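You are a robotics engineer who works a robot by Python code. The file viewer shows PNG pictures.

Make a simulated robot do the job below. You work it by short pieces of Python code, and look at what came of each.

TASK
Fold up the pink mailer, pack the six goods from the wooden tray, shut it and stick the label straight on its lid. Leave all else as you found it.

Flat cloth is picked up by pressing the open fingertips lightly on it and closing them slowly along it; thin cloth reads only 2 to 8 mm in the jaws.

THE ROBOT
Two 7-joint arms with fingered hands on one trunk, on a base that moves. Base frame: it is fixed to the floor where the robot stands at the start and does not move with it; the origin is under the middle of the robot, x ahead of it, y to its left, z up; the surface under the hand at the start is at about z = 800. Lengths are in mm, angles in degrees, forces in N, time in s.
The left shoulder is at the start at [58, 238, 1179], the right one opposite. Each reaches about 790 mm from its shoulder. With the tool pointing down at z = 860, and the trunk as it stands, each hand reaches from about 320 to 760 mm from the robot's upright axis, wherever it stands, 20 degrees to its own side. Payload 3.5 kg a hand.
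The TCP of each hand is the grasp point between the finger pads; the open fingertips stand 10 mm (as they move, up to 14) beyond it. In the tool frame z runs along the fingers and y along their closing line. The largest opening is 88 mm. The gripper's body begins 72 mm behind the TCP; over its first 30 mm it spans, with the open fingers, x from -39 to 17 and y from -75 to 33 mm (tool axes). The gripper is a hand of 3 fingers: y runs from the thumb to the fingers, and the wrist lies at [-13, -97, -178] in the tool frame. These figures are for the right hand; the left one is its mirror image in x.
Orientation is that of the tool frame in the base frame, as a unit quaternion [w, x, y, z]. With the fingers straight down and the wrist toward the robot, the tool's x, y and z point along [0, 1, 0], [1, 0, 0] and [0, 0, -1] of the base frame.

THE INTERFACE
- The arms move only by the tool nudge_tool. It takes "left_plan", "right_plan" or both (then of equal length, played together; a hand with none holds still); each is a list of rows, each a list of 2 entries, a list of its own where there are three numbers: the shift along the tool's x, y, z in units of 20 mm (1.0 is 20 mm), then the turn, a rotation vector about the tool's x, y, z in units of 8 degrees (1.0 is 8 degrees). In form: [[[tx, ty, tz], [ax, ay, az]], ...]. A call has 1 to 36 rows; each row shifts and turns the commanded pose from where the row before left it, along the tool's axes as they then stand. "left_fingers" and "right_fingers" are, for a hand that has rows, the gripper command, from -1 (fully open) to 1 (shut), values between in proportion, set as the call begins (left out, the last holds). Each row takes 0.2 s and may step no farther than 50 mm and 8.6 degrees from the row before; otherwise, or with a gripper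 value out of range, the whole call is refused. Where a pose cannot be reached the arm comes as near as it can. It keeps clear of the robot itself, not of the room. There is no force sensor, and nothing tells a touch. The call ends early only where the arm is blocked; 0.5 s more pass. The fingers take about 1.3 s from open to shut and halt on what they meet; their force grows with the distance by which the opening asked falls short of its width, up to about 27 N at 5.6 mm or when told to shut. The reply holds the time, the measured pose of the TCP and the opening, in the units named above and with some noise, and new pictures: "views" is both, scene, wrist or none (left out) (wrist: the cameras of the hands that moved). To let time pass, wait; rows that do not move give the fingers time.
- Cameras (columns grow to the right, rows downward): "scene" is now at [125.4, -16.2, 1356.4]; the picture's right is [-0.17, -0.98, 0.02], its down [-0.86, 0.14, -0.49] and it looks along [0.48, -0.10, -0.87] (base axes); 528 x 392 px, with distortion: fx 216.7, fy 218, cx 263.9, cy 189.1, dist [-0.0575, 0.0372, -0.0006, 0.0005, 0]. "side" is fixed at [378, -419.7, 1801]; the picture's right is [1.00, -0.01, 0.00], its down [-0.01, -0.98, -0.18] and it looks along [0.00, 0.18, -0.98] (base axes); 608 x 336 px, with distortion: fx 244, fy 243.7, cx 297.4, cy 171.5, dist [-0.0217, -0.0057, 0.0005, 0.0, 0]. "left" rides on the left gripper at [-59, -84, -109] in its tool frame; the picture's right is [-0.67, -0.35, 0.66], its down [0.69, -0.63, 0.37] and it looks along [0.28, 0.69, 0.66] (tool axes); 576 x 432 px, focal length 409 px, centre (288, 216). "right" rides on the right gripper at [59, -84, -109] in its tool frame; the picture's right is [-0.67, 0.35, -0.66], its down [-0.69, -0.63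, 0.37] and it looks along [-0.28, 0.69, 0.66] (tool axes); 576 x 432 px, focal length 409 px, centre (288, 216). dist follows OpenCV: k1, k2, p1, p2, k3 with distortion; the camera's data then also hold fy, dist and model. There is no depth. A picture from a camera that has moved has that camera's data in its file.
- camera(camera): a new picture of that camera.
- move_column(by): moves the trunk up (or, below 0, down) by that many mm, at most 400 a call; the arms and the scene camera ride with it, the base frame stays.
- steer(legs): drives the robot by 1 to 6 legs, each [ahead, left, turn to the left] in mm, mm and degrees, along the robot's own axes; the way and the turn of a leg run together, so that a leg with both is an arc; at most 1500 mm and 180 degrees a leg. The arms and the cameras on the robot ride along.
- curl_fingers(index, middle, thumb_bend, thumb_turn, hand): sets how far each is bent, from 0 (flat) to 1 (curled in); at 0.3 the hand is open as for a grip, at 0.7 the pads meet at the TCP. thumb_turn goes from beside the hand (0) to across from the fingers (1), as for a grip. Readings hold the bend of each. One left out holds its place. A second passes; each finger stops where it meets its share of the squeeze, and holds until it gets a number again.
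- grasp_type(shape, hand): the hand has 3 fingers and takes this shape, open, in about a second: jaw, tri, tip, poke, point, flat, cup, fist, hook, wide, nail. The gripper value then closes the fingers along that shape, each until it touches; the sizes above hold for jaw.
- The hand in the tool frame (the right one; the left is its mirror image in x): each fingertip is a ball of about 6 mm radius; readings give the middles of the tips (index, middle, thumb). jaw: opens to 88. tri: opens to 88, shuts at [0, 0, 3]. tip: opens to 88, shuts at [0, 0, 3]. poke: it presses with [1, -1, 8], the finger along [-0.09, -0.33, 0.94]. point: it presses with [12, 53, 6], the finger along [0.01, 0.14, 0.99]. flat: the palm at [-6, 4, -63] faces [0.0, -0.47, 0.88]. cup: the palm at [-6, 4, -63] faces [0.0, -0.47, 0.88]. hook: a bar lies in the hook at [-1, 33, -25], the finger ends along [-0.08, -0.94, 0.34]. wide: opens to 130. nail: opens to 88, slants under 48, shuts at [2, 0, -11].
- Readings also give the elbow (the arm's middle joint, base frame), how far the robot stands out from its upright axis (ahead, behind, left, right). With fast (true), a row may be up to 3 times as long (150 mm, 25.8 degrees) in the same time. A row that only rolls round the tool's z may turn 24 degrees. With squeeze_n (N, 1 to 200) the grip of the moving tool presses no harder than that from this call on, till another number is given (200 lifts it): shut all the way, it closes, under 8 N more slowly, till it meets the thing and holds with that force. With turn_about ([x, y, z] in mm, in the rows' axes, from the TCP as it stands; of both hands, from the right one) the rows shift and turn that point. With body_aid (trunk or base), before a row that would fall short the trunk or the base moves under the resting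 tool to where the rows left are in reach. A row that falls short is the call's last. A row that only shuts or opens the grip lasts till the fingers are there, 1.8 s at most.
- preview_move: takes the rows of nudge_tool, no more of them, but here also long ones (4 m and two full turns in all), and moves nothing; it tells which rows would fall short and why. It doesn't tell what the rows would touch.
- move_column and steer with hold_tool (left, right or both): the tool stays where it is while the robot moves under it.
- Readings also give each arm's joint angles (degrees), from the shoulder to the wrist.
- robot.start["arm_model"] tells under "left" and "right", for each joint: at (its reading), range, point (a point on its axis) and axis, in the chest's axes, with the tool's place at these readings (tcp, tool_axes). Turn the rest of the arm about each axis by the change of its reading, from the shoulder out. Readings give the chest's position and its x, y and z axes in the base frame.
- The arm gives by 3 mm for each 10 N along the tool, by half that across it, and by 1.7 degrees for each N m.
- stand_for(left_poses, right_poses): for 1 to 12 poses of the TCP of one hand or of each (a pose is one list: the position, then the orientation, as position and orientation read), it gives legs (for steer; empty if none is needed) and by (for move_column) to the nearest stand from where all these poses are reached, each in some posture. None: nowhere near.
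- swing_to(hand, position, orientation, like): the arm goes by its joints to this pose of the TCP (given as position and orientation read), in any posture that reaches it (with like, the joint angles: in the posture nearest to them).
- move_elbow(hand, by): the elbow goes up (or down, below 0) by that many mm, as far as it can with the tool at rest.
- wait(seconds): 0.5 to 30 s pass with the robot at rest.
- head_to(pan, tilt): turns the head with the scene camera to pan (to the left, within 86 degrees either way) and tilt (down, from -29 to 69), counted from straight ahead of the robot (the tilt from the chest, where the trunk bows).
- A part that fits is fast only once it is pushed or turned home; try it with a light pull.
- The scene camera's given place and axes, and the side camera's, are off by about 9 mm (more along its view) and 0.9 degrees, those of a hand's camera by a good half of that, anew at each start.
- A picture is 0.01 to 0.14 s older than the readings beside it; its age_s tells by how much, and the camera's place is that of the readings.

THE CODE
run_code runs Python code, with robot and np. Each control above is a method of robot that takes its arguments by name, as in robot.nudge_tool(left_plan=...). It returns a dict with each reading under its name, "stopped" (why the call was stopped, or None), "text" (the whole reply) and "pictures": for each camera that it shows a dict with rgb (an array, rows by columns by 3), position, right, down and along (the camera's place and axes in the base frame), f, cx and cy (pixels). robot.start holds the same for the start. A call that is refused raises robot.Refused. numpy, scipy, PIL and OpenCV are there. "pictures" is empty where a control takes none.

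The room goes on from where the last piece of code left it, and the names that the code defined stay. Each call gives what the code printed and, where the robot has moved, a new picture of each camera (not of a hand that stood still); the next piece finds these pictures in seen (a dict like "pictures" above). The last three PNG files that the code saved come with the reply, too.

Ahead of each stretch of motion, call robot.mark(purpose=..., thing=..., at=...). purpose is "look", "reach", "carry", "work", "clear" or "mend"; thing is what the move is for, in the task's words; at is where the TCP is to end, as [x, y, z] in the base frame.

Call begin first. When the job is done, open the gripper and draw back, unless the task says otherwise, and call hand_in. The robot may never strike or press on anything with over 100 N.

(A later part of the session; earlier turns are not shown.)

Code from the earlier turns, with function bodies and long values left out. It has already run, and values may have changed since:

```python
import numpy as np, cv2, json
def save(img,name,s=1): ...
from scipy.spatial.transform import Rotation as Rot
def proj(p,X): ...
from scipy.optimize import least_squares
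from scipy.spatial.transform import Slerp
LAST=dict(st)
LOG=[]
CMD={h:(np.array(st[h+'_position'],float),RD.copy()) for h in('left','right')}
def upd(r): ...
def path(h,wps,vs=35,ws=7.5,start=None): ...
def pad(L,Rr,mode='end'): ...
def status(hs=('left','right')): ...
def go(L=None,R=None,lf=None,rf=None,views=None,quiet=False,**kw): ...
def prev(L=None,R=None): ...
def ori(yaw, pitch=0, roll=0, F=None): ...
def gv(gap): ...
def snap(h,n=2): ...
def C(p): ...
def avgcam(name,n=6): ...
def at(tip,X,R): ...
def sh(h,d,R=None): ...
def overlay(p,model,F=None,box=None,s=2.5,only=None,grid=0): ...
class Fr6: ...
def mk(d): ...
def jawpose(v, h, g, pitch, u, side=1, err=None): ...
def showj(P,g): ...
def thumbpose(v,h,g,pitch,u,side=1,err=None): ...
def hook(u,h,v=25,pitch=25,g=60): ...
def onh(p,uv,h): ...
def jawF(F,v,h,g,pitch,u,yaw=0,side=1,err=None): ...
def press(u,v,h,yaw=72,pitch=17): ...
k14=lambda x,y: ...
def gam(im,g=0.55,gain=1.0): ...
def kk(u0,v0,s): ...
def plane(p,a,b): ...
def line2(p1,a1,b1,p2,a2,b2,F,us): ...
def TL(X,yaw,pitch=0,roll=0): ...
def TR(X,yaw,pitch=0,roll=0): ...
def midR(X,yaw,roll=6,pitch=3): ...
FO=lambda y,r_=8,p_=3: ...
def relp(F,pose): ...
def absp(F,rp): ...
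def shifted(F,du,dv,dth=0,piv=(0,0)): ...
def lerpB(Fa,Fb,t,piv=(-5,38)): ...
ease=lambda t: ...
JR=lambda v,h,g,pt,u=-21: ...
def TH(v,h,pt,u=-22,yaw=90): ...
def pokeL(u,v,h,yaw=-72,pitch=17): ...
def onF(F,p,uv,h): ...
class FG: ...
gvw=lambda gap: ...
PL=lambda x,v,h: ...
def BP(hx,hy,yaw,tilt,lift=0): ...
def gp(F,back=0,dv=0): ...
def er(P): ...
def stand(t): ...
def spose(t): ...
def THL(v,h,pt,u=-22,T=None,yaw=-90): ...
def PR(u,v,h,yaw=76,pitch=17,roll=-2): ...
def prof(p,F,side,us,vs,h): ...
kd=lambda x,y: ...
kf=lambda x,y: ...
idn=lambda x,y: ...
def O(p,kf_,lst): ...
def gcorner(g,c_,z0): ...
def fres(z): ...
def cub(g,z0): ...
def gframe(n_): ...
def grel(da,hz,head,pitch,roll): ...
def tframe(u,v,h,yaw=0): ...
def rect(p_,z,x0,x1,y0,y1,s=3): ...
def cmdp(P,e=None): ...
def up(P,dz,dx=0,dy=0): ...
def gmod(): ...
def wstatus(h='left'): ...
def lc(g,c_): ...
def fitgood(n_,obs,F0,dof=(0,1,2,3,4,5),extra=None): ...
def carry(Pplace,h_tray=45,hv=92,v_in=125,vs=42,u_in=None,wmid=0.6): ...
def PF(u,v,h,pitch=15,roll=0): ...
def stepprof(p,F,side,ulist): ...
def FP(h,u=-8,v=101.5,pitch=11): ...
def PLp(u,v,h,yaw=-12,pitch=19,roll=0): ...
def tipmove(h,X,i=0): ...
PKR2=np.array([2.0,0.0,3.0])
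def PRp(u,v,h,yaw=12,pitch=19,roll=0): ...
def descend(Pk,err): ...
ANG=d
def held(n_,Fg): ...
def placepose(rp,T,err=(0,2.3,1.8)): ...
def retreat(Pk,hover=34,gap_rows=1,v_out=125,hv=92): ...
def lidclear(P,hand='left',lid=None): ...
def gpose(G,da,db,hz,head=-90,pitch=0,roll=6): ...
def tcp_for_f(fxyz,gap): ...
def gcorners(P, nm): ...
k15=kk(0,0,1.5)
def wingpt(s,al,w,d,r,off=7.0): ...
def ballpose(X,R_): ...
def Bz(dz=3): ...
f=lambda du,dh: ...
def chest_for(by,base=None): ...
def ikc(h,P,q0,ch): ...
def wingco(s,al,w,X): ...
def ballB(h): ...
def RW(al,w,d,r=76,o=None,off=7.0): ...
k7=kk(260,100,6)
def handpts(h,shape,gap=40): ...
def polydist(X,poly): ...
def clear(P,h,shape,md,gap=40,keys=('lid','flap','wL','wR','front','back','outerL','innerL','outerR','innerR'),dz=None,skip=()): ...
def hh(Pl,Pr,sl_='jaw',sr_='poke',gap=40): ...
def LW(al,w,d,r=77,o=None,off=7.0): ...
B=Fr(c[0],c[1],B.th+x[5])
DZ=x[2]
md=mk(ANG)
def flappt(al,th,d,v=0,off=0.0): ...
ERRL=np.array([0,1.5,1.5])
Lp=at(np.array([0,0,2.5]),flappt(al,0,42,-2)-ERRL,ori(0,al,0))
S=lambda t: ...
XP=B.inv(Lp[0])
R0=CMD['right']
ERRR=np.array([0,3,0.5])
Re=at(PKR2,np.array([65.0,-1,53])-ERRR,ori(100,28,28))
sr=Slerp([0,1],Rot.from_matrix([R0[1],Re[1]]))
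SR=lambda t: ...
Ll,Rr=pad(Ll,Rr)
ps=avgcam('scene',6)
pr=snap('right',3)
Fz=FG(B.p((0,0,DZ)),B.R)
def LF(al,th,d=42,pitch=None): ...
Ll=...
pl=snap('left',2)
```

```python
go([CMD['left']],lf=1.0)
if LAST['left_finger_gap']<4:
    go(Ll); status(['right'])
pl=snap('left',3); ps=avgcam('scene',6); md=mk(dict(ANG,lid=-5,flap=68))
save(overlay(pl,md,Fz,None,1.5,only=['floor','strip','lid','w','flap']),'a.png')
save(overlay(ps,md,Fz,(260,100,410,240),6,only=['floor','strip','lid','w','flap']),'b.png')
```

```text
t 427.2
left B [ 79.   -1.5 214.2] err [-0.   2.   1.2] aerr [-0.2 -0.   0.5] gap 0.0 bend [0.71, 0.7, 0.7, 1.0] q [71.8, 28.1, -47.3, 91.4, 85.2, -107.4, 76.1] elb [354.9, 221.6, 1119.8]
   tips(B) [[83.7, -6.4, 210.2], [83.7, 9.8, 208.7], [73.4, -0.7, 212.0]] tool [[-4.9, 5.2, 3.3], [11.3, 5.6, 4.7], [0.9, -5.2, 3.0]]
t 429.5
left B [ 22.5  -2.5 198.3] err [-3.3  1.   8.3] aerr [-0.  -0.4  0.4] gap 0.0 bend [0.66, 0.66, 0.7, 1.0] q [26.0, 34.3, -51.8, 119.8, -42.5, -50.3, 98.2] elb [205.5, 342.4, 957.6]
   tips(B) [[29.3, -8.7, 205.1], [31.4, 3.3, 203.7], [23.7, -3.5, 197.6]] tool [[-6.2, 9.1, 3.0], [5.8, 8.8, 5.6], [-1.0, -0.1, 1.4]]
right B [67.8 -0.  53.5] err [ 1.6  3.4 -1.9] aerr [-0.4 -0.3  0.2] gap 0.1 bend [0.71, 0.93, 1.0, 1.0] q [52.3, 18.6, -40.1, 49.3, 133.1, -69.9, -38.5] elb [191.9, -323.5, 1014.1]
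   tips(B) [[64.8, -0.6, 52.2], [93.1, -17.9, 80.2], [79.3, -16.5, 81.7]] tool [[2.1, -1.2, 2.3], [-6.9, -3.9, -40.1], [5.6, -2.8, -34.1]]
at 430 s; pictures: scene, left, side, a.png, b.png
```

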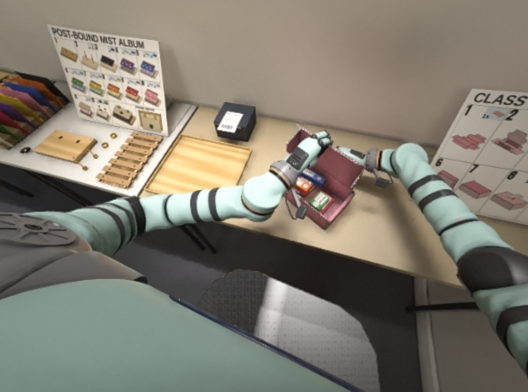

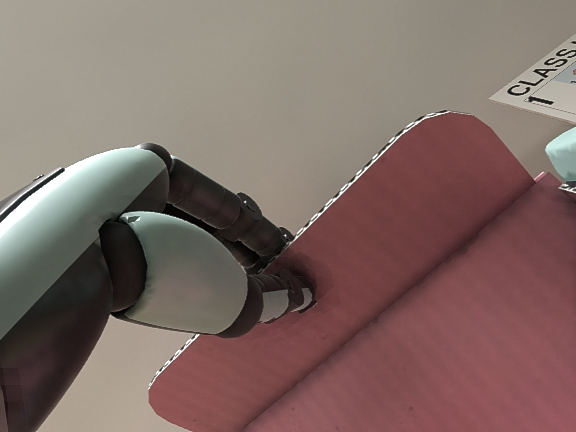

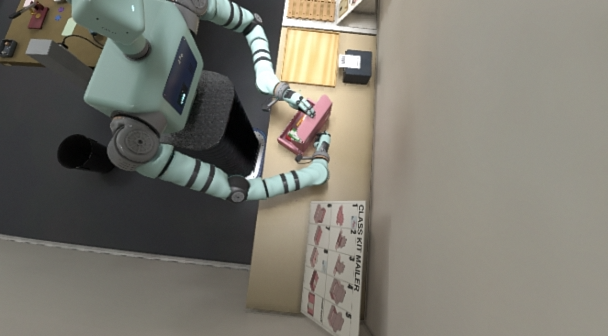

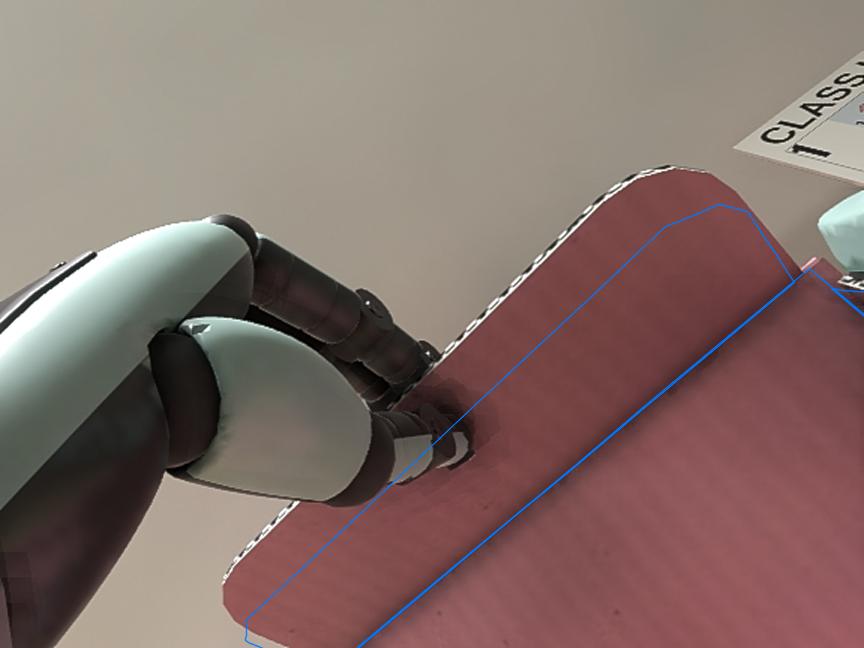

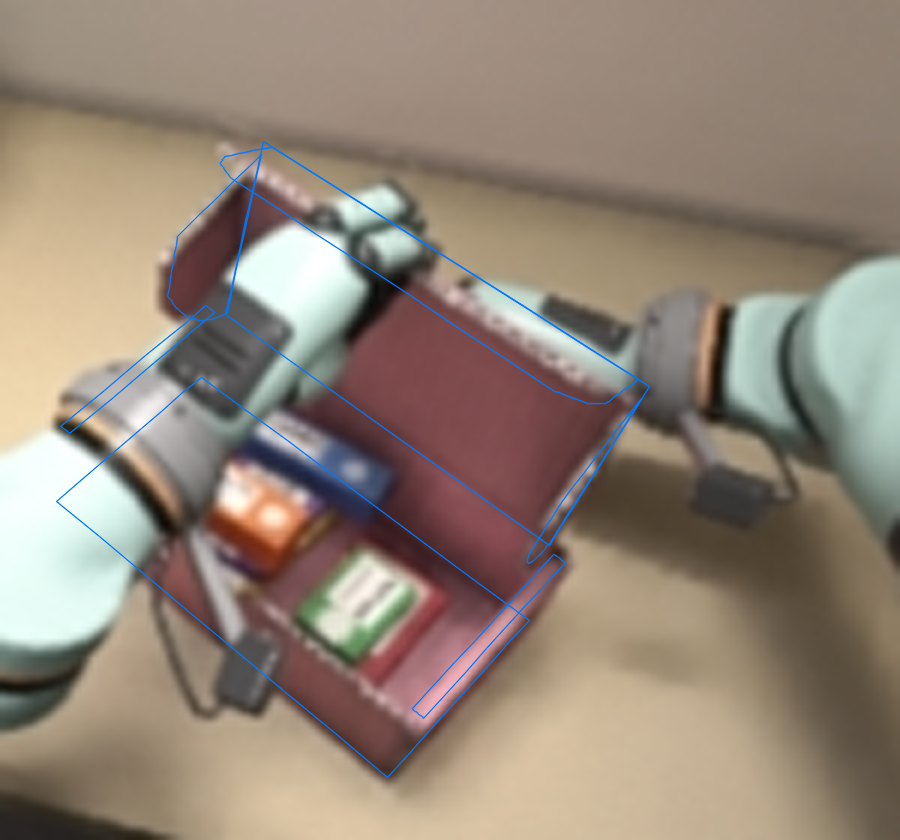

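```python
def fitlines(pts,lines,ang0,free,dof=(0,1,2,5),pri=30,pp=6):
    # pts as in fit; lines: (pic,px,panel,i,j): pixel lies on the edge i-j
    dof=list(dof)
    def unpack(z):
        x=np.zeros(6); x[2]=DZ; x[dof]=z[:len(dof)]; d=dict(ang0); d.update(zip(free,z[len(dof):])); return x,d
    def f(z):
        x,d=unpack(z); F=Fr6(B,x); m=mk(d); o=[]
        for p,uv,n,i in pts: o+=list((proj(C(p),F.p(m[n][i]))[0]-np.array(uv))/(0.7 if p.get('name') in('scene','side') else 2.5))
        for p,uv,n,i,j in lines:
            a,b=proj(C(p),F.p(m[n][[i,j]])); e=(b-a)/np.linalg.norm(b-a); o.append((e[0]*(uv[1]-a[1])-e[1]*(uv[0]-a[0]))/(0.7 if p.get('name') in('scene','side') else 2.0))
        x0=np.zeros(6); x0[2]=DZ
        return np.r_[o,[(d[k]-ang0.get(k,0))/pri for k in free],(x-x0)[dof]/pp]
    z0=np.zeros(6); z0[2]=DZ
    s=least_squares(f,np.r_[z0[dof],[ang0.get(k,0) for k in free]],loss='soft_l1'); x,d=unpack(s.x); n=2*len(pts)
    print('pose',x.round(1),{k:round(float(d[k]),1) for k in free},'res',np.linalg.norm(s.fun[:n].reshape(-1,2),axis=1).round(1),s.fun[n:n+len(lines)].round(1))
    return x,d
pts=[(pl,k15(820,260),'lid',2),(pl,k15(800,275),'flap',7),(ps,k7(390,778),'floor',2),(ps,k7(420,735),'outerR',2),(ps,k7(566,553),'outerR',1),(ps,k7(163,255),'wL',6)]
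lines=[(pl,k15(600,208),'flap',3,4),(pl,k15(470,328),'flap',3,4),(pl,k15(270,528),'flap',3,4),(pl,k15(600,440),'lid',1,2),(pl,k15(400,615),'lid',1,2),(pl,k15(760,220),'flap',6,7)]
x,d=fitlines(pts,lines,dict(ANG,lid=-3,flap=55),['lid','flap'])
save(overlay(pl,mk(d),Fr6(B,x),None,1.5,only=['floor','strip','lid','w','flap']),'a.png')
```

```text
pose [-2.2 -2.   1.1  0.   0.   0.8] {'lid': -0.5, 'flap': 45.5} res [0.5 0.5 1.  1.3 1.5 0.5] [ 0.9 -1.  -0.2 -0.7  1.1 -0.7]
at 430 s; pictures: a.png
```

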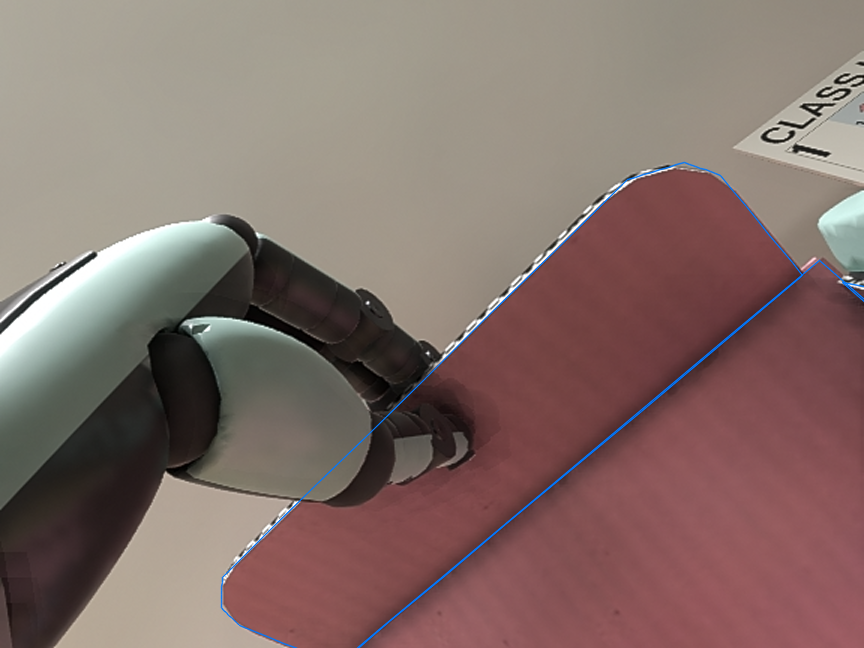

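```python
ERRL=np.array([-3,1,7.0]); PKF=np.array([0,4,3.0])
def LF(al,th,d,pitch,err=None): return at(PKF,flappt(al,th,d,-2)-(ERRL if err is None else np.array(err,float)),ori(0,pitch,0))
print(B.inv(CMD['left'][0]).round(1),B.inv(LF(0.5,45.5,41,63)[0]).round(1))
sched=[(5,47.5,64.5,(-3,1,7)),(10,50,66,(-3,1,7)),(15,53,67.5,(-3,1,6.5)),(20,57,69,(-3,1,6)),(25,61,70.5,(-3,1,5.5)),(30,65,72,(-3,1,5.5))]
Ll=[LF(a,t,41,p_,e) for a,t,p_,e in sched]; print([B.inv(P[0]).round(0).tolist() for P in Ll]); prev(Ll)
P=Ll[-1]; print(clear(P,'left','jaw',mk(dict(ANG,lid=30,flap=65)),0,keys=('lid','wL','wR','front','outerL','outerR')),'cam',B.inv(P[0]+P[1]@np.array([-59,-84,-109])).round(0),'wrist',(P[0]+P[1]@np.array([13,-97,-178])).round(0))
```

```text
[ 25.8  -3.5 190. ] [ 24.1  -3.  191. ]
[[13.0, -3.0, 187.0], [0.0, -3.0, 181.0], [-11.0, -3.0, 174.0], [-22.0, -3.0, 166.0], [-32.0, -3.0, 156.0], [-40.0, -3.0, 145.0]]
every row is in reach
left fingertips at the last pose, as now bent (base frame): [[388.0, -33.0, 955.0], [395.0, -24.0, 953.0], [387.0, -27.0, 947.0]]
(31, 1, 'lid') cam [-170.  -62.   99.] wrist [231. 100. 908.]
at 430 s; pictures: scene, side
```

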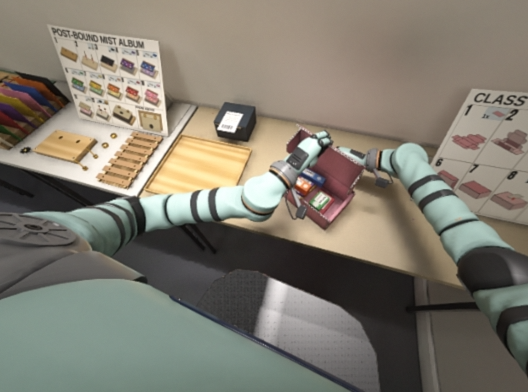

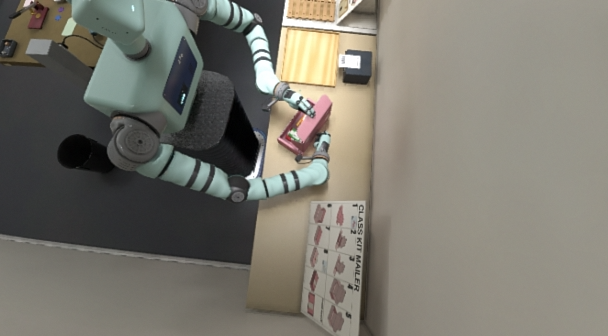

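```python
robot.mark(purpose='work',thing='mailer lid',at=[float(v) for v in Ll[-1][0]])
go(Ll); status(['right'])
pl=snap('left',3); ps=avgcam('scene',6); pr=snap('right',3); md=mk(dict(ANG,lid=30,flap=65))
save(overlay(pl,md,Fz,None,1.5,only=['floor','strip','lid','w','flap','front']),'a.png')
save(overlay(ps,md,Fz,(260,100,410,240),6,only=['floor','strip','lid','w','flap']),'b.png'); save(overlay(pr,md,Fz,None,1.5,only=['stripR','outerR','back','lid','wR','flap']),'c.png')
```

```text
t 431.2
left B [-45.8  -4.1 153.8] err [-5.6 -1.1  8.5] aerr [ 0.  -1.  -0.1] gap 0.0 bend [0.68, 0.67, 0.7, 1.0] q [13.2, 37.2, -56.1, 117.0, -80.4, -52.0, 127.2] elb [141.7, 374.0, 944.2]
   tips(B) [[-39.6, -10.1, 159.2], [-39.5, 5.4, 159.9], [-44.4, -5.1, 150.4]] tool [[-5.9, 7.0, 4.3], [9.6, 7.7, 4.2], [-1.0, -2.9, 2.3]]
right B [67.7 -0.3 53.8] err [ 1.6  3.1 -1.6] aerr [-0.4 -0.3  0.2] gap 0.1 bend [0.71, 0.93, 1.0, 1.0] q [52.4, 18.5, -40.0, 48.9, 133.2, -70.0, -38.6] elb [187.1, -323.6, 1013.6]
   tips(B) [[64.7, -0.8, 52.5], [93.0, -18.1, 80.5], [79.3, -16.8, 82.0]] tool [[2.1, -1.2, 2.3], [-6.9, -3.9, -40.1], [5.6, -2.8, -34.1]]
at 431 s; pictures: scene, left, side, a.png, b.png, c.png
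```

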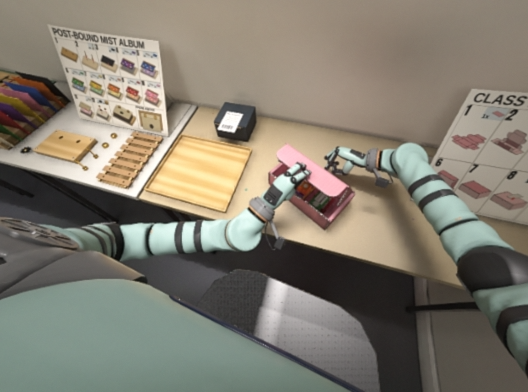

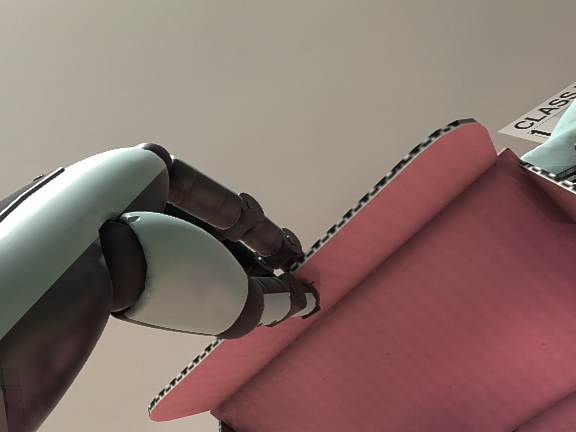

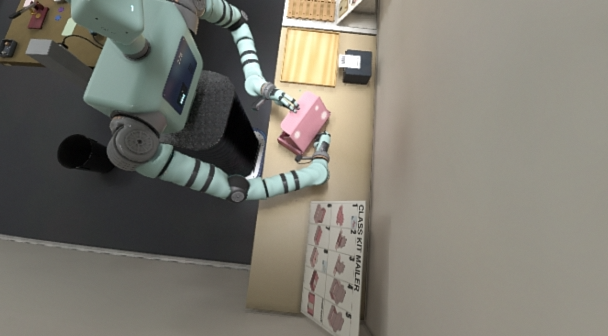

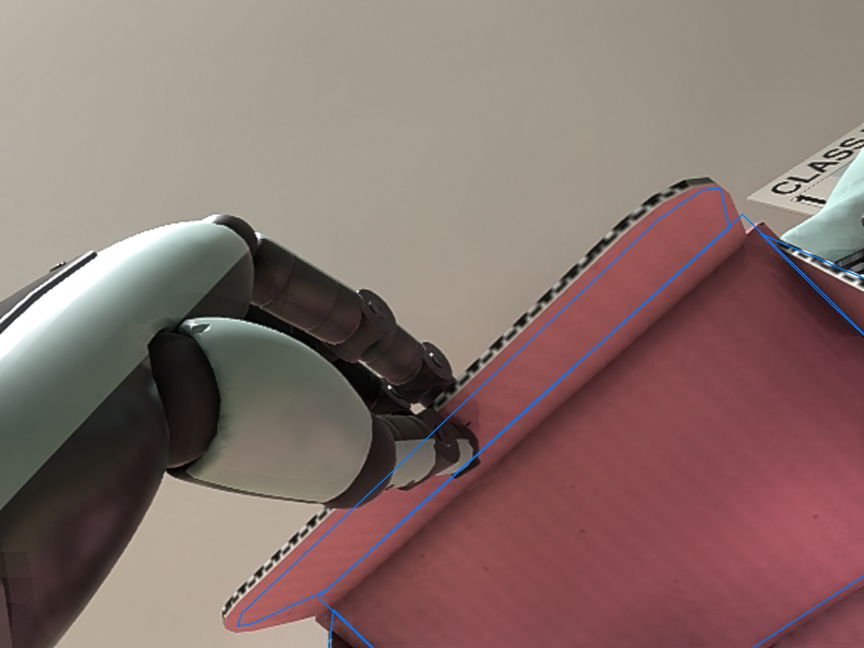

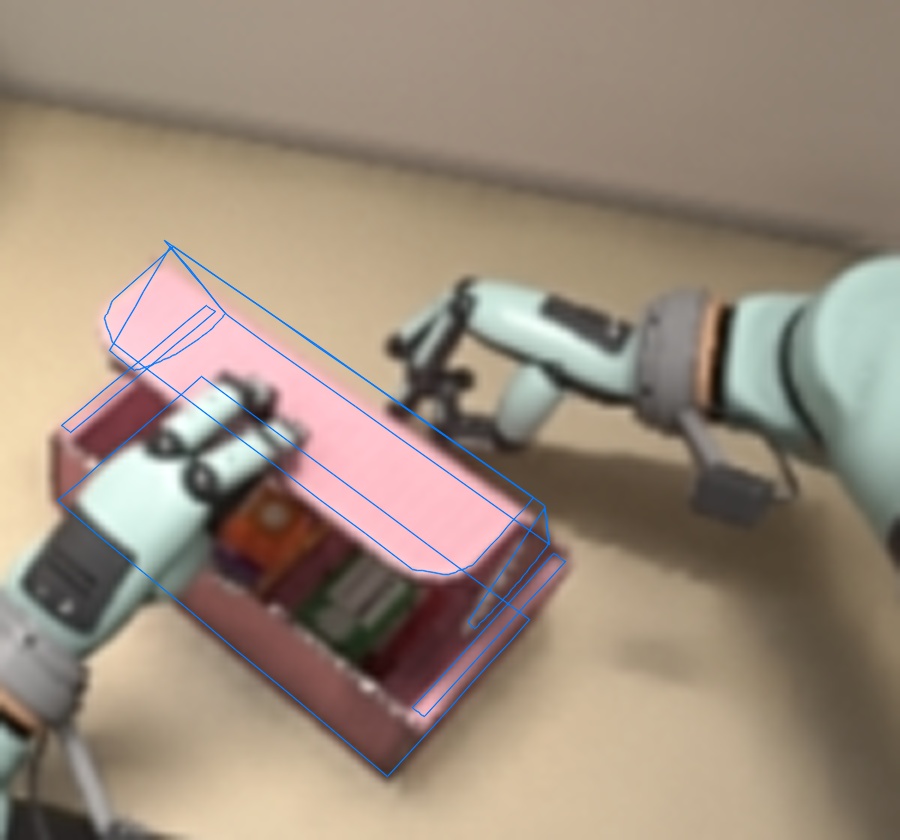

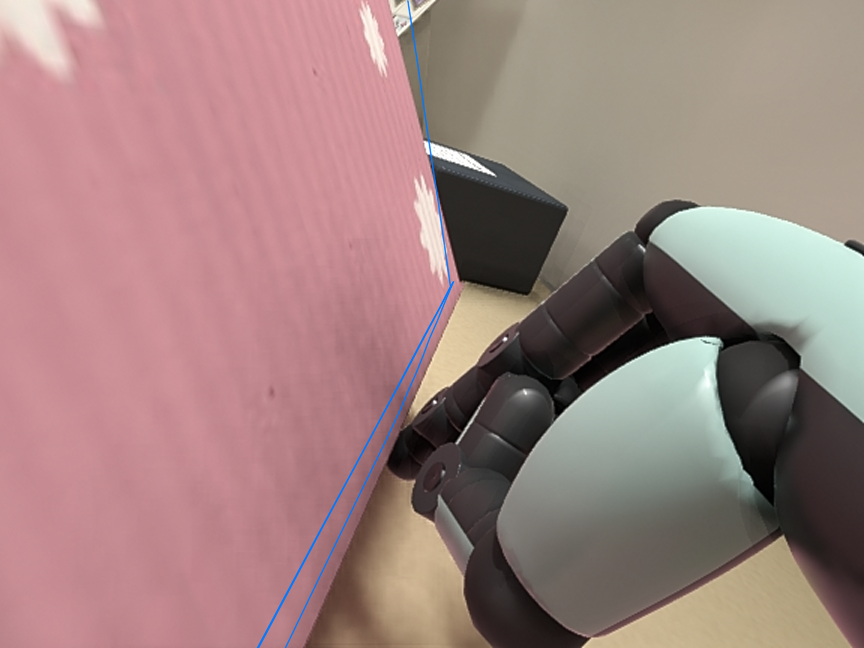

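```python
pts=[(pl,k15(762,224),'lid',2),(pl,k15(318,617),'lid',1),(ps,k7(390,778),'floor',2),(ps,k7(420,733),'outerR',2),(ps,k7(566,555),'outerR',1),(ps,k7(53,435),'outerL',2),(pr,k15(463,284),'back',1)]
lines=[(pl,k15(600,243),'flap',3,4),(pl,k15(490,351),'flap',3,4),(pl,k15(280,553),'flap',3,4),(pl,k15(600,352),'lid',1,2),(pl,k15(420,513),'lid',1,2),(pr,k15(400,55),'lid',0,1)]
x,d=fitlines(pts,lines,dict(ANG,lid=33,flap=56),['lid','flap'])
robot.mark(purpose='work',thing="mailer lid's front flap",at=[float(v) for v in CMD['left'][0]])
r=upd(robot.curl_fingers(thumb_bend=0.36,hand='left')); LOG.append(dict(LAST)); print(r['stopped']); status()
pl=snap('left',3); ps=avgcam('scene',6); pr=snap('right',3); md=mk(d)
save(overlay(pl,md,Fr6(B,x),None,1.5,only=['floor','strip','lid','w','flap','front']),'a.png')
save(overlay(ps,md,Fr6(B,x),(260,100,410,240),6,only=['floor','strip','lid','w','flap']),'b.png')
```

```text
pose [ 0.6 -0.7 -0.1  0.   0.   0.1] {'lid': 33.2, 'flap': 53.4} res [2.2 1.8 0.5 2.2 1.  0.9 3. ] [-0.4  0.2  0.2 -1.3 -1.2  0.3]
None
left B [-44.   -1.4 148.9] err [-3.9  1.6  3.6] aerr [-0.1 -0.2  0.4] gap 34.6 bend [0.64, 0.65, 0.34, 1.0] q [13.1, 36.9, -56.0, 116.8, -79.7, -51.9, 126.5] elb [139.6, 376.7, 944.2]
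   tips(B) [[-36.8, -9.4, 155.5], [-35.8, 9.1, 156.0], [-51.5, 3.4, 110.9]] tool [[-8.0, 8.5, 4.8], [10.5, 9.3, 5.7], [4.9, -38.5, 4.5]]
right B [68.1 -0.4 53.4] err [ 1.9  3.  -2. ] aerr [-0.4 -0.3  0.2] gap 0.1 bend [0.71, 0.93, 1.0, 1.0] q [52.2, 18.7, -40.1, 49.6, 133.0, -69.8, -38.4] elb [186.7, -325.6, 1016.6]
   tips(B) [[65.3, -1.1, 51.5], [93.4, -18.3, 80.1], [79.6, -16.9, 81.6]] tool [[1.6, -1.5, 2.6], [-6.9, -3.9, -40.1], [5.6, -2.8, -34.1]]
at 433 s; pictures: scene, left, side, a.png, b.png
```

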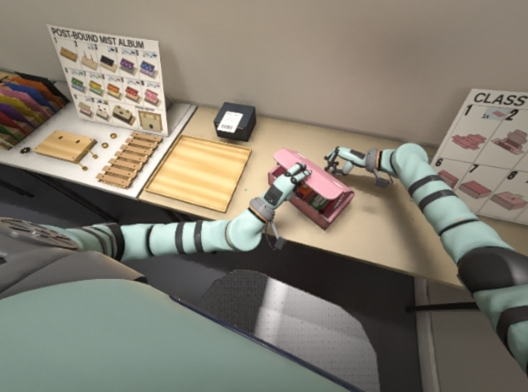

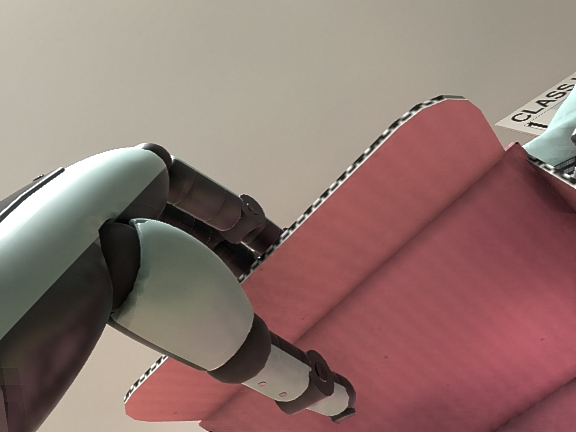

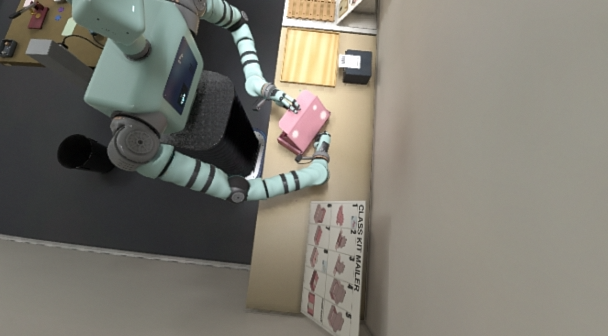

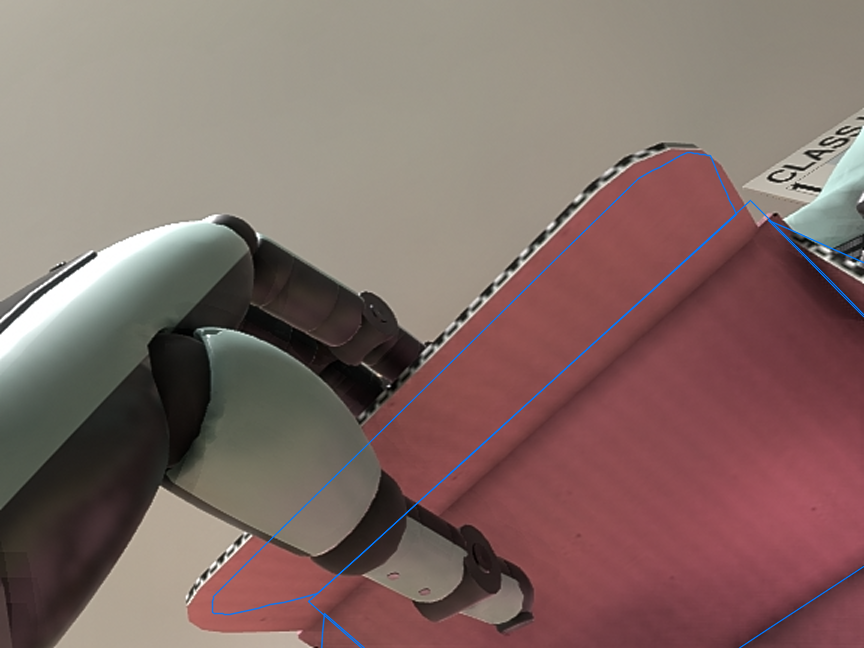

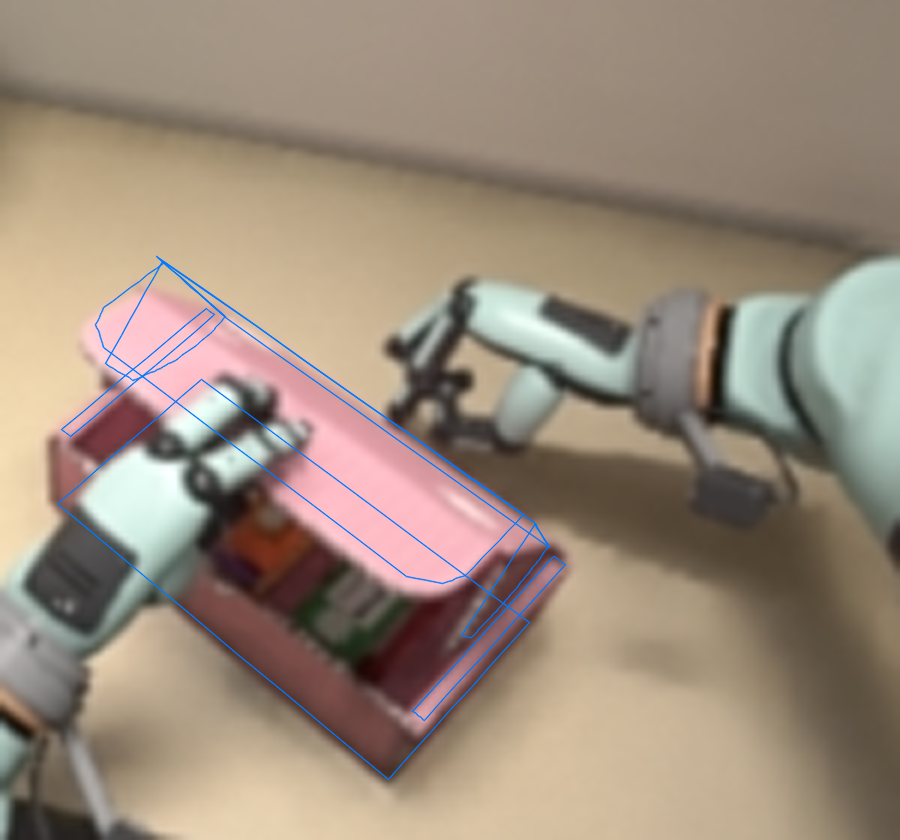

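```python
PKJ=np.array([2,24,3.2]); ERRL=np.array([-1.5,1.5,1.5])
def LJ(X,pitch,err=None): return at(PKJ,np.array(X,float)-(ERRL if err is None else np.array(err,float)),ori(0,pitch,0))
Ll=[LJ((-35,0,169),69),LJ((-41,0,177),63),LJ((-50,0,181),56.5),LJ((-56,0,181),50)]
print(B.inv(CMD['left'][0]).round(0),[B.inv(P[0]).round(0).tolist() for P in Ll])
robot.mark(purpose='reach',thing="mailer lid's front flap",at=[float(v) for v in Ll[-1][0]])
go(Ll,lf=gv(36),squeeze_n=200); status(['right'])
pl=snap('left',3); ps=avgcam('scene',6); pr=snap('right',3); md=mk(dict(ANG,lid=35,flap=38))
save(overlay(pl,md,Fz,None,1.5,only=['floor','strip','lid','w','flap','front']),'a.png')
save(overlay(ps,md,Fz,(260,100,410,240),6,only=['floor','strip','lid','w','flap']),'b.png'); save(overlay(pr,md,Fz,None,1.5,only=['stripR','outerR','back','lid','wR','flap']),'c.png')
```

```text
[-40.  -3. 145.] [[-45.0, -4.0, 146.0], [-53.0, -3.0, 156.0], [-64.0, -4.0, 161.0], [-72.0, -3.0, 163.0]]
t 434.6
left B [-74.1  -2.5 165.8] err [-1.7  1.   2.6] aerr [-0.2  0.1  0.5] gap 10.1 bend [0.65, 0.65, 0.6, 1.0] q [13.9, 42.4, -52.9, 137.6, -26.5, -59.2, 85.7] elb [150.8, 397.6, 963.0]
   tips(B) [[-64.3, -10.3, 169.7], [-63.8, 8.1, 169.2], [-85.0, 1.9, 149.7]] tool [[-7.9, 9.2, 4.9], [10.5, 9.3, 5.7], [4.5, -19.3, 2.0]]
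right B [68.  -0.4 53.2] err [ 1.8  3.1 -2.2] aerr [-0.4 -0.3  0.2] gap 0.1 bend [0.71, 0.93, 1.0, 1.0] q [52.2, 18.7, -40.1, 49.6, 133.0, -69.8, -38.4] elb [186.7, -325.6, 1016.6]
   tips(B) [[65.1, -0.1, 52.3], [93.3, -18.2, 79.9], [79.6, -16.8, 81.4]] tool [[2.1, -0.3, 2.2], [-6.9, -3.9, -40.1], [5.6, -2.8, -34.1]]
at 435 s; pictures: scene, left, side, a.png, b.png, c.png
```

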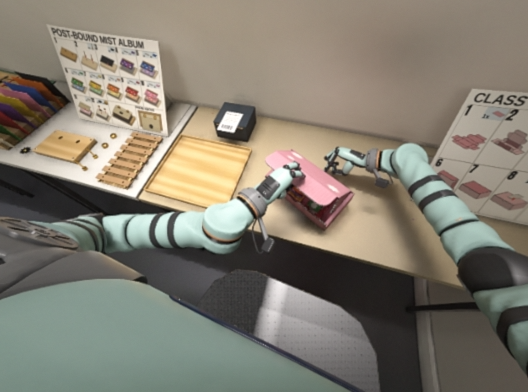

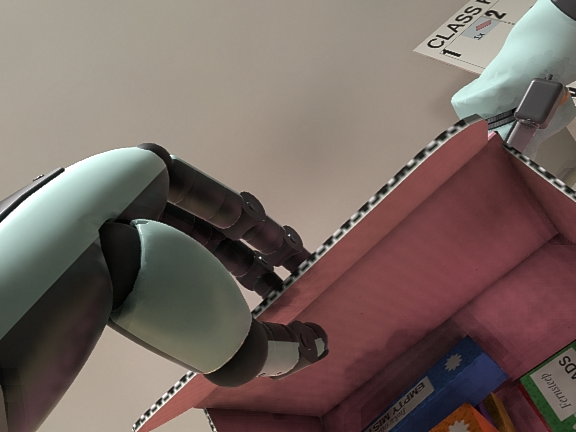

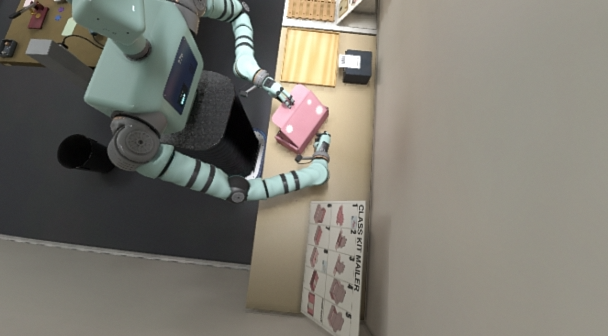

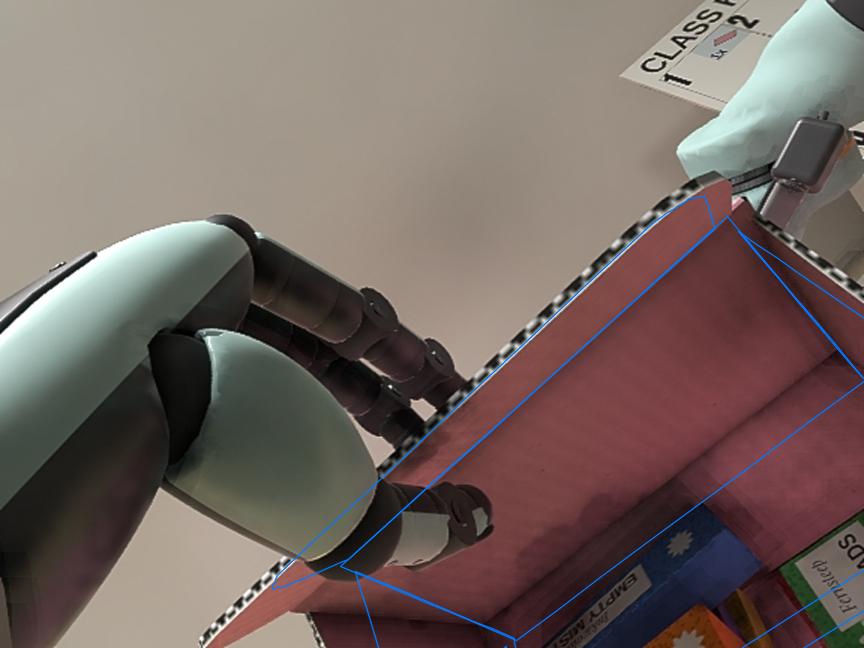

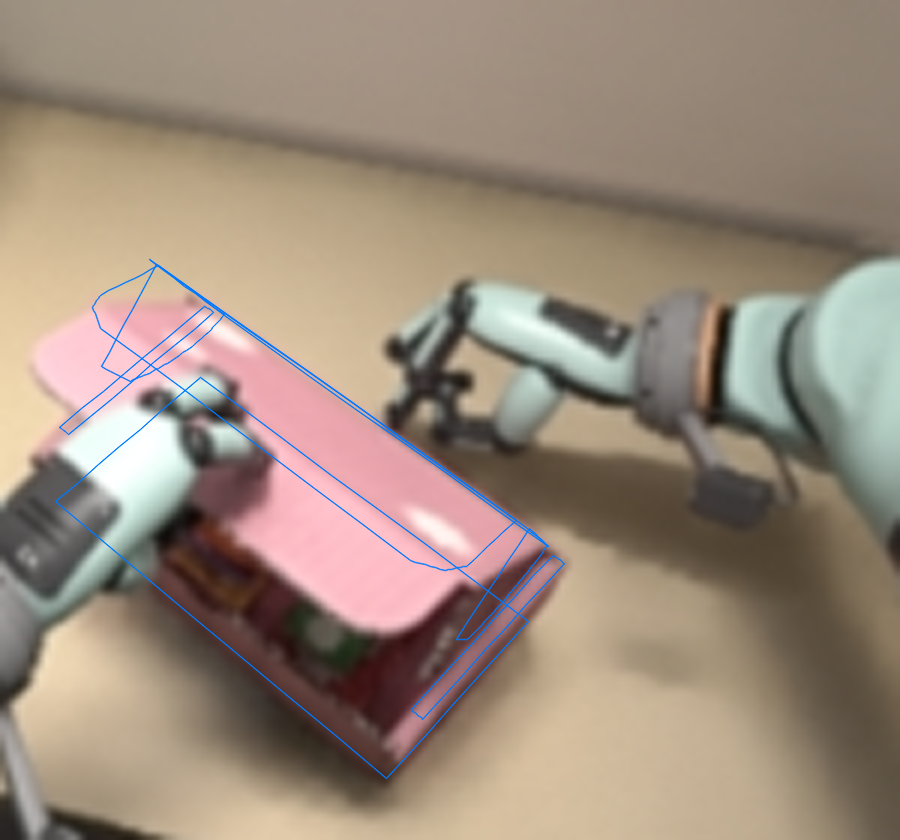

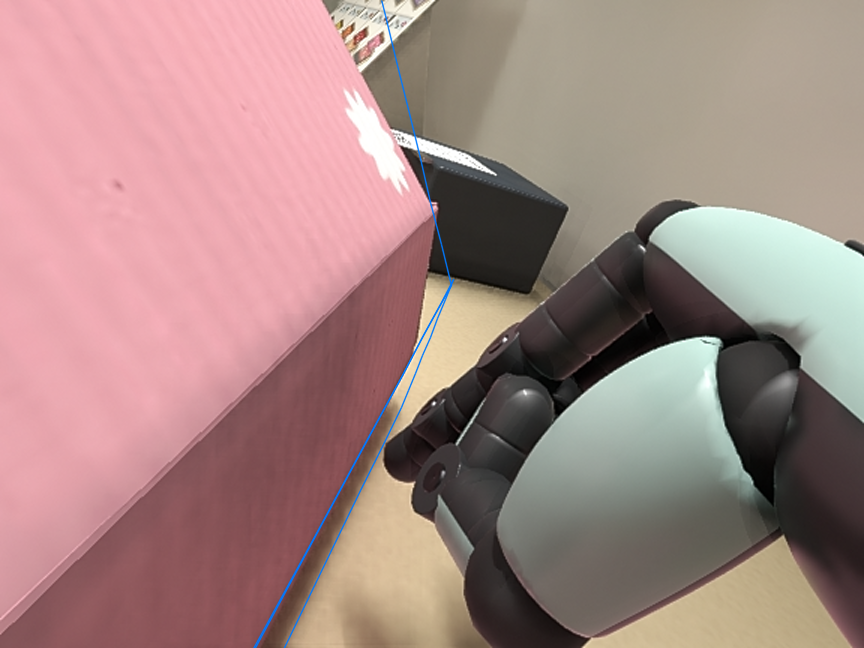

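```python
r=robot.camera(camera='left'); print({k:v for k,v in r.items() if k.startswith('left') or k=='time'})
pd_=avgcam('side',8)
pts=[(pl,k15(742,198),'lid',2),(pl,k15(306,613),'lid',1),(ps,k7(388,782),'floor',2),(ps,k7(560,553),'outerR',1),(ps,k7(193,300),'outerL',1),(pr,k15(437,207),'back',1),(pr,k15(417,347),'floor',0)]
lines=[(pl,k15(600,265),'flap',3,4),(pl,k15(480,380),'flap',3,4),(pl,k15(260,587),'flap',3,4),(pl,k15(600,333),'lid',1,2),(pr,k15(345,42),'lid',0,1),(pr,k15(200,437),'back',1,2),(pr,k15(320,535),'floor',0,1),(pl,k15(700,462),'lid',0,3)]
x,d=fitlines(pts,lines,dict(ANG,lid=33,flap=35),['lid','flap'],dof=(0,1,2,3,4,5),pp=25)
Fn=Fr6(B,x); md=mk(d); print([B.inv(p).round(0).tolist() for p in Fn.p(md['floor'])]); print('flap',[B.inv(p).round(0).tolist() for p in Fn.p(md['flap'][[0,3,4,7]])])
save(overlay(pl,md,Fn,None,1.5,only=['floor','strip','lid','w','flap','front']),'a.png')
save(overlay(ps,md,Fn,(260,100,410,240),6,only=['floor','strip','lid','w','flap']),'b.png'); save(overlay(pr,md,Fn,None,1.5,only=['stripR','outerR','back','lid','wR','flap']),'c.png')
```

```text
{}
pose [ -1.1  -0.2  12.1   0.1 -12.4   0. ] {'lid': 36.8, 'flap': 25.7} res [1.2 4.1 0.9 1.  2.4 1.3 2.4] [-0.4  0.2  0.2  0.5  1.1 -0.1  0.2  2. ]
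[[54.0, 107.0, 26.0], [54.0, -107.0, 25.0], [-56.0, -108.0, 1.0], [-57.0, 107.0, 1.0]]
flap [[-41.0, 92.0, 155.0], [-94.0, 76.0, 169.0], [-94.0, -78.0, 169.0], [-41.0, -92.0, 155.0]]
at 437 s; pictures: a.png, b.png, c.png
```

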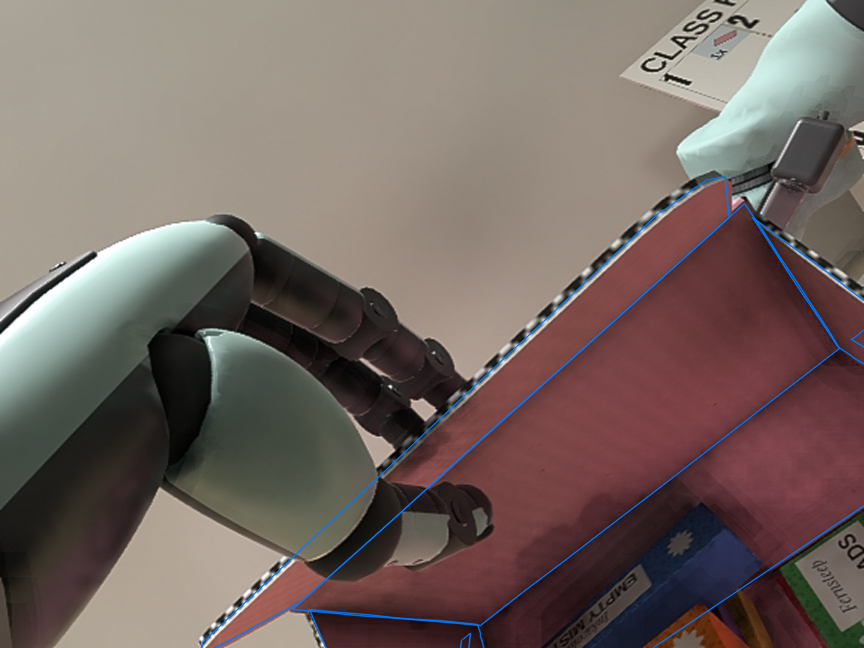

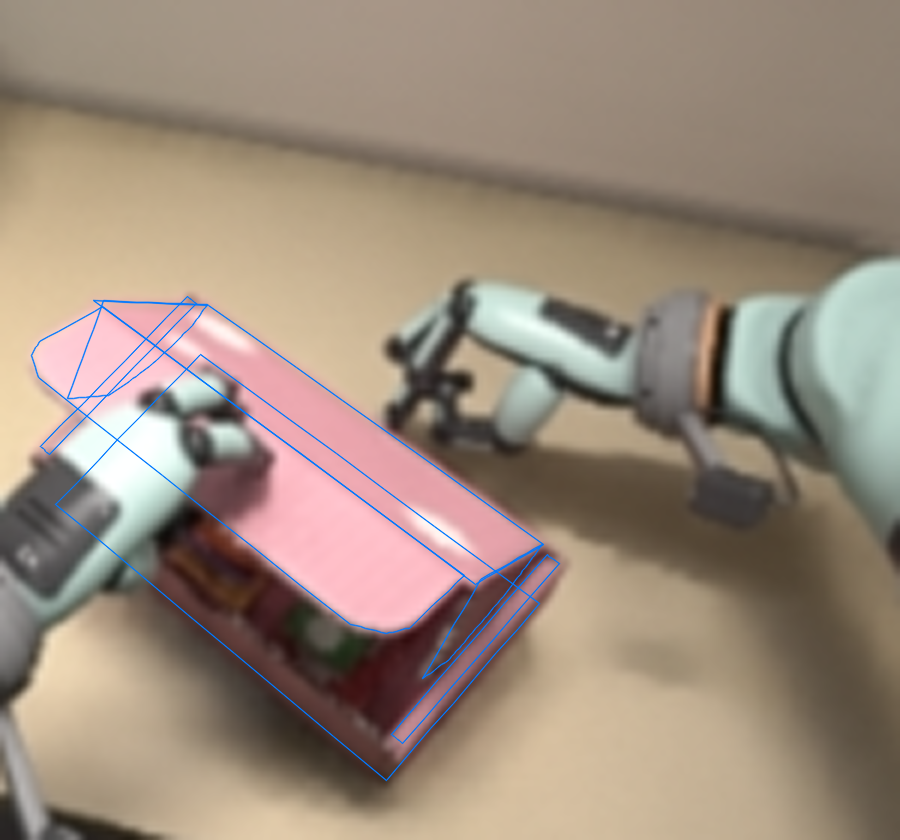

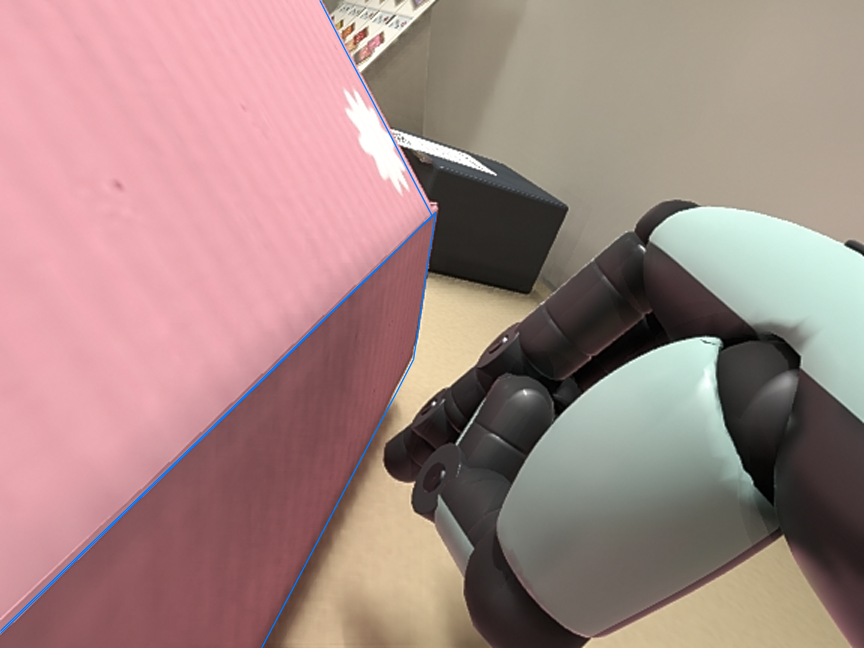

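```python
pl2=avgcam('left',2); pr2=avgcam('right',2)
save(pl2['rgb'],'a.png',1.5); save(pr2['rgb'],'b.png',1.5)
print(r['text'][:1500])
```

```text
taken
at 439 s; pictures: a.png, b.png
```

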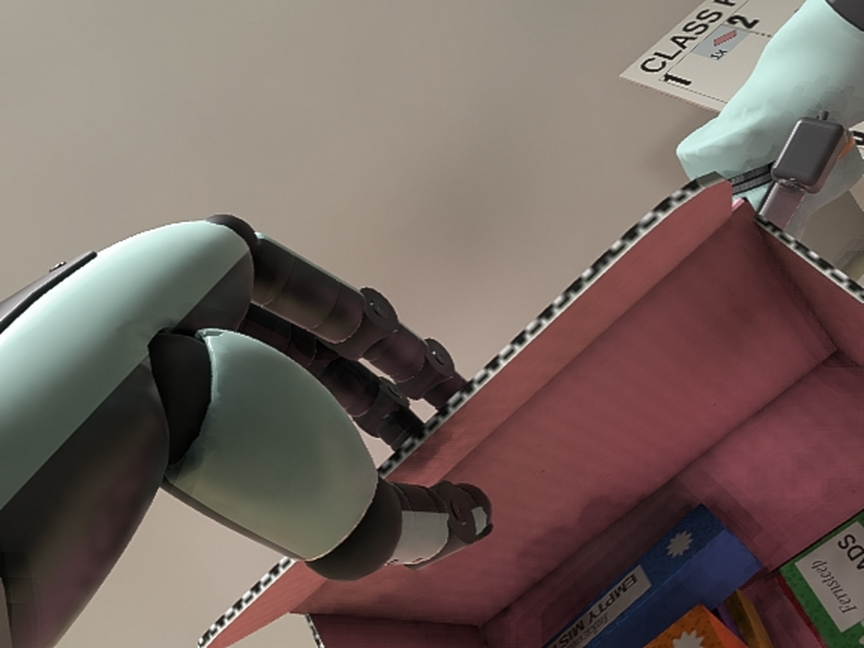

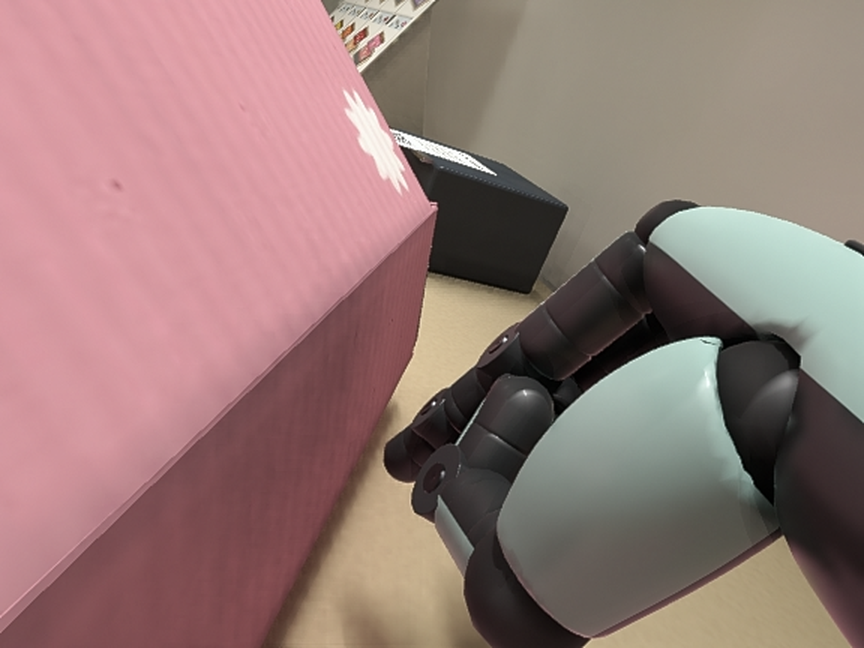

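```python
print(LAST['left_shape'],LAST['left_bend'])
L0=CMD['left']; f=lambda du,dh:(L0[0]+B.R@np.array([du,0,dh]),L0[1])
Ll=[f(8,0.2),f(17,0),f(25,-0.5),f(31,-1),f(35,-1),f(37,0)]
robot.mark(purpose='mend',thing='mailer, tipped forward',at=[float(v) for v in Ll[-1][0]])
r=go(Ll); print(LAST['left_shape']); status(['right'])
pl=snap('left',3); ps=avgcam('scene',6); pr=snap('right',3); md=mk(dict(ANG,lid=36,flap=26))
save(overlay(pl,md,Fz,None,1.5,only=['floor','strip','lid','w','flap','front']),'a.png')
save(overlay(ps,md,Fz,(260,100,410,240),6,only=['floor','strip','lid','w','flap']),'b.png'); save(overlay(pr,md,Fz,None,1.5,only=['stripR','outerR','back','lid','wR','flap']),'c.png')
```

```text
jaw [0.65, 0.65, 0.6, 1.0]
t 440.7
left B [-36.1  -2.2 165.5] err [-0.8  1.3  2.3] aerr [-0.2  0.1  0.5] gap 8.6 bend [0.65, 0.65, 0.6, 1.0] q [19.9, 39.5, -52.2, 132.1, -22.3, -59.1, 85.2] elb [177.5, 374.4, 960.6]
   tips(B) [[-26.4, -10.0, 169.4], [-26.0, 8.3, 168.2], [-47.1, 2.1, 149.4]] tool [[-7.9, 9.2, 4.9], [10.4, 8.7, 6.1], [4.5, -19.3, 2.0]]
jaw
right B [68.1 -0.4 53.1] err [ 1.9  3.  -2.3] aerr [-0.4 -0.3  0.2] gap 0.1 bend [0.71, 0.93, 1.0, 1.0] q [52.8, 19.7, -42.4, 50.2, 134.9, -68.5, -39.0] elb [189.2, -330.6, 1016.7]
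   tips(B) [[65.2, -1.4, 51.7], [93.4, -18.3, 79.8], [79.6, -16.9, 81.3]] tool [[2.0, -1.6, 2.2], [-6.9, -3.9, -40.1], [5.6, -2.8, -34.1]]
at 441 s; pictures: scene, left, side, a.png, b.png, c.png
```

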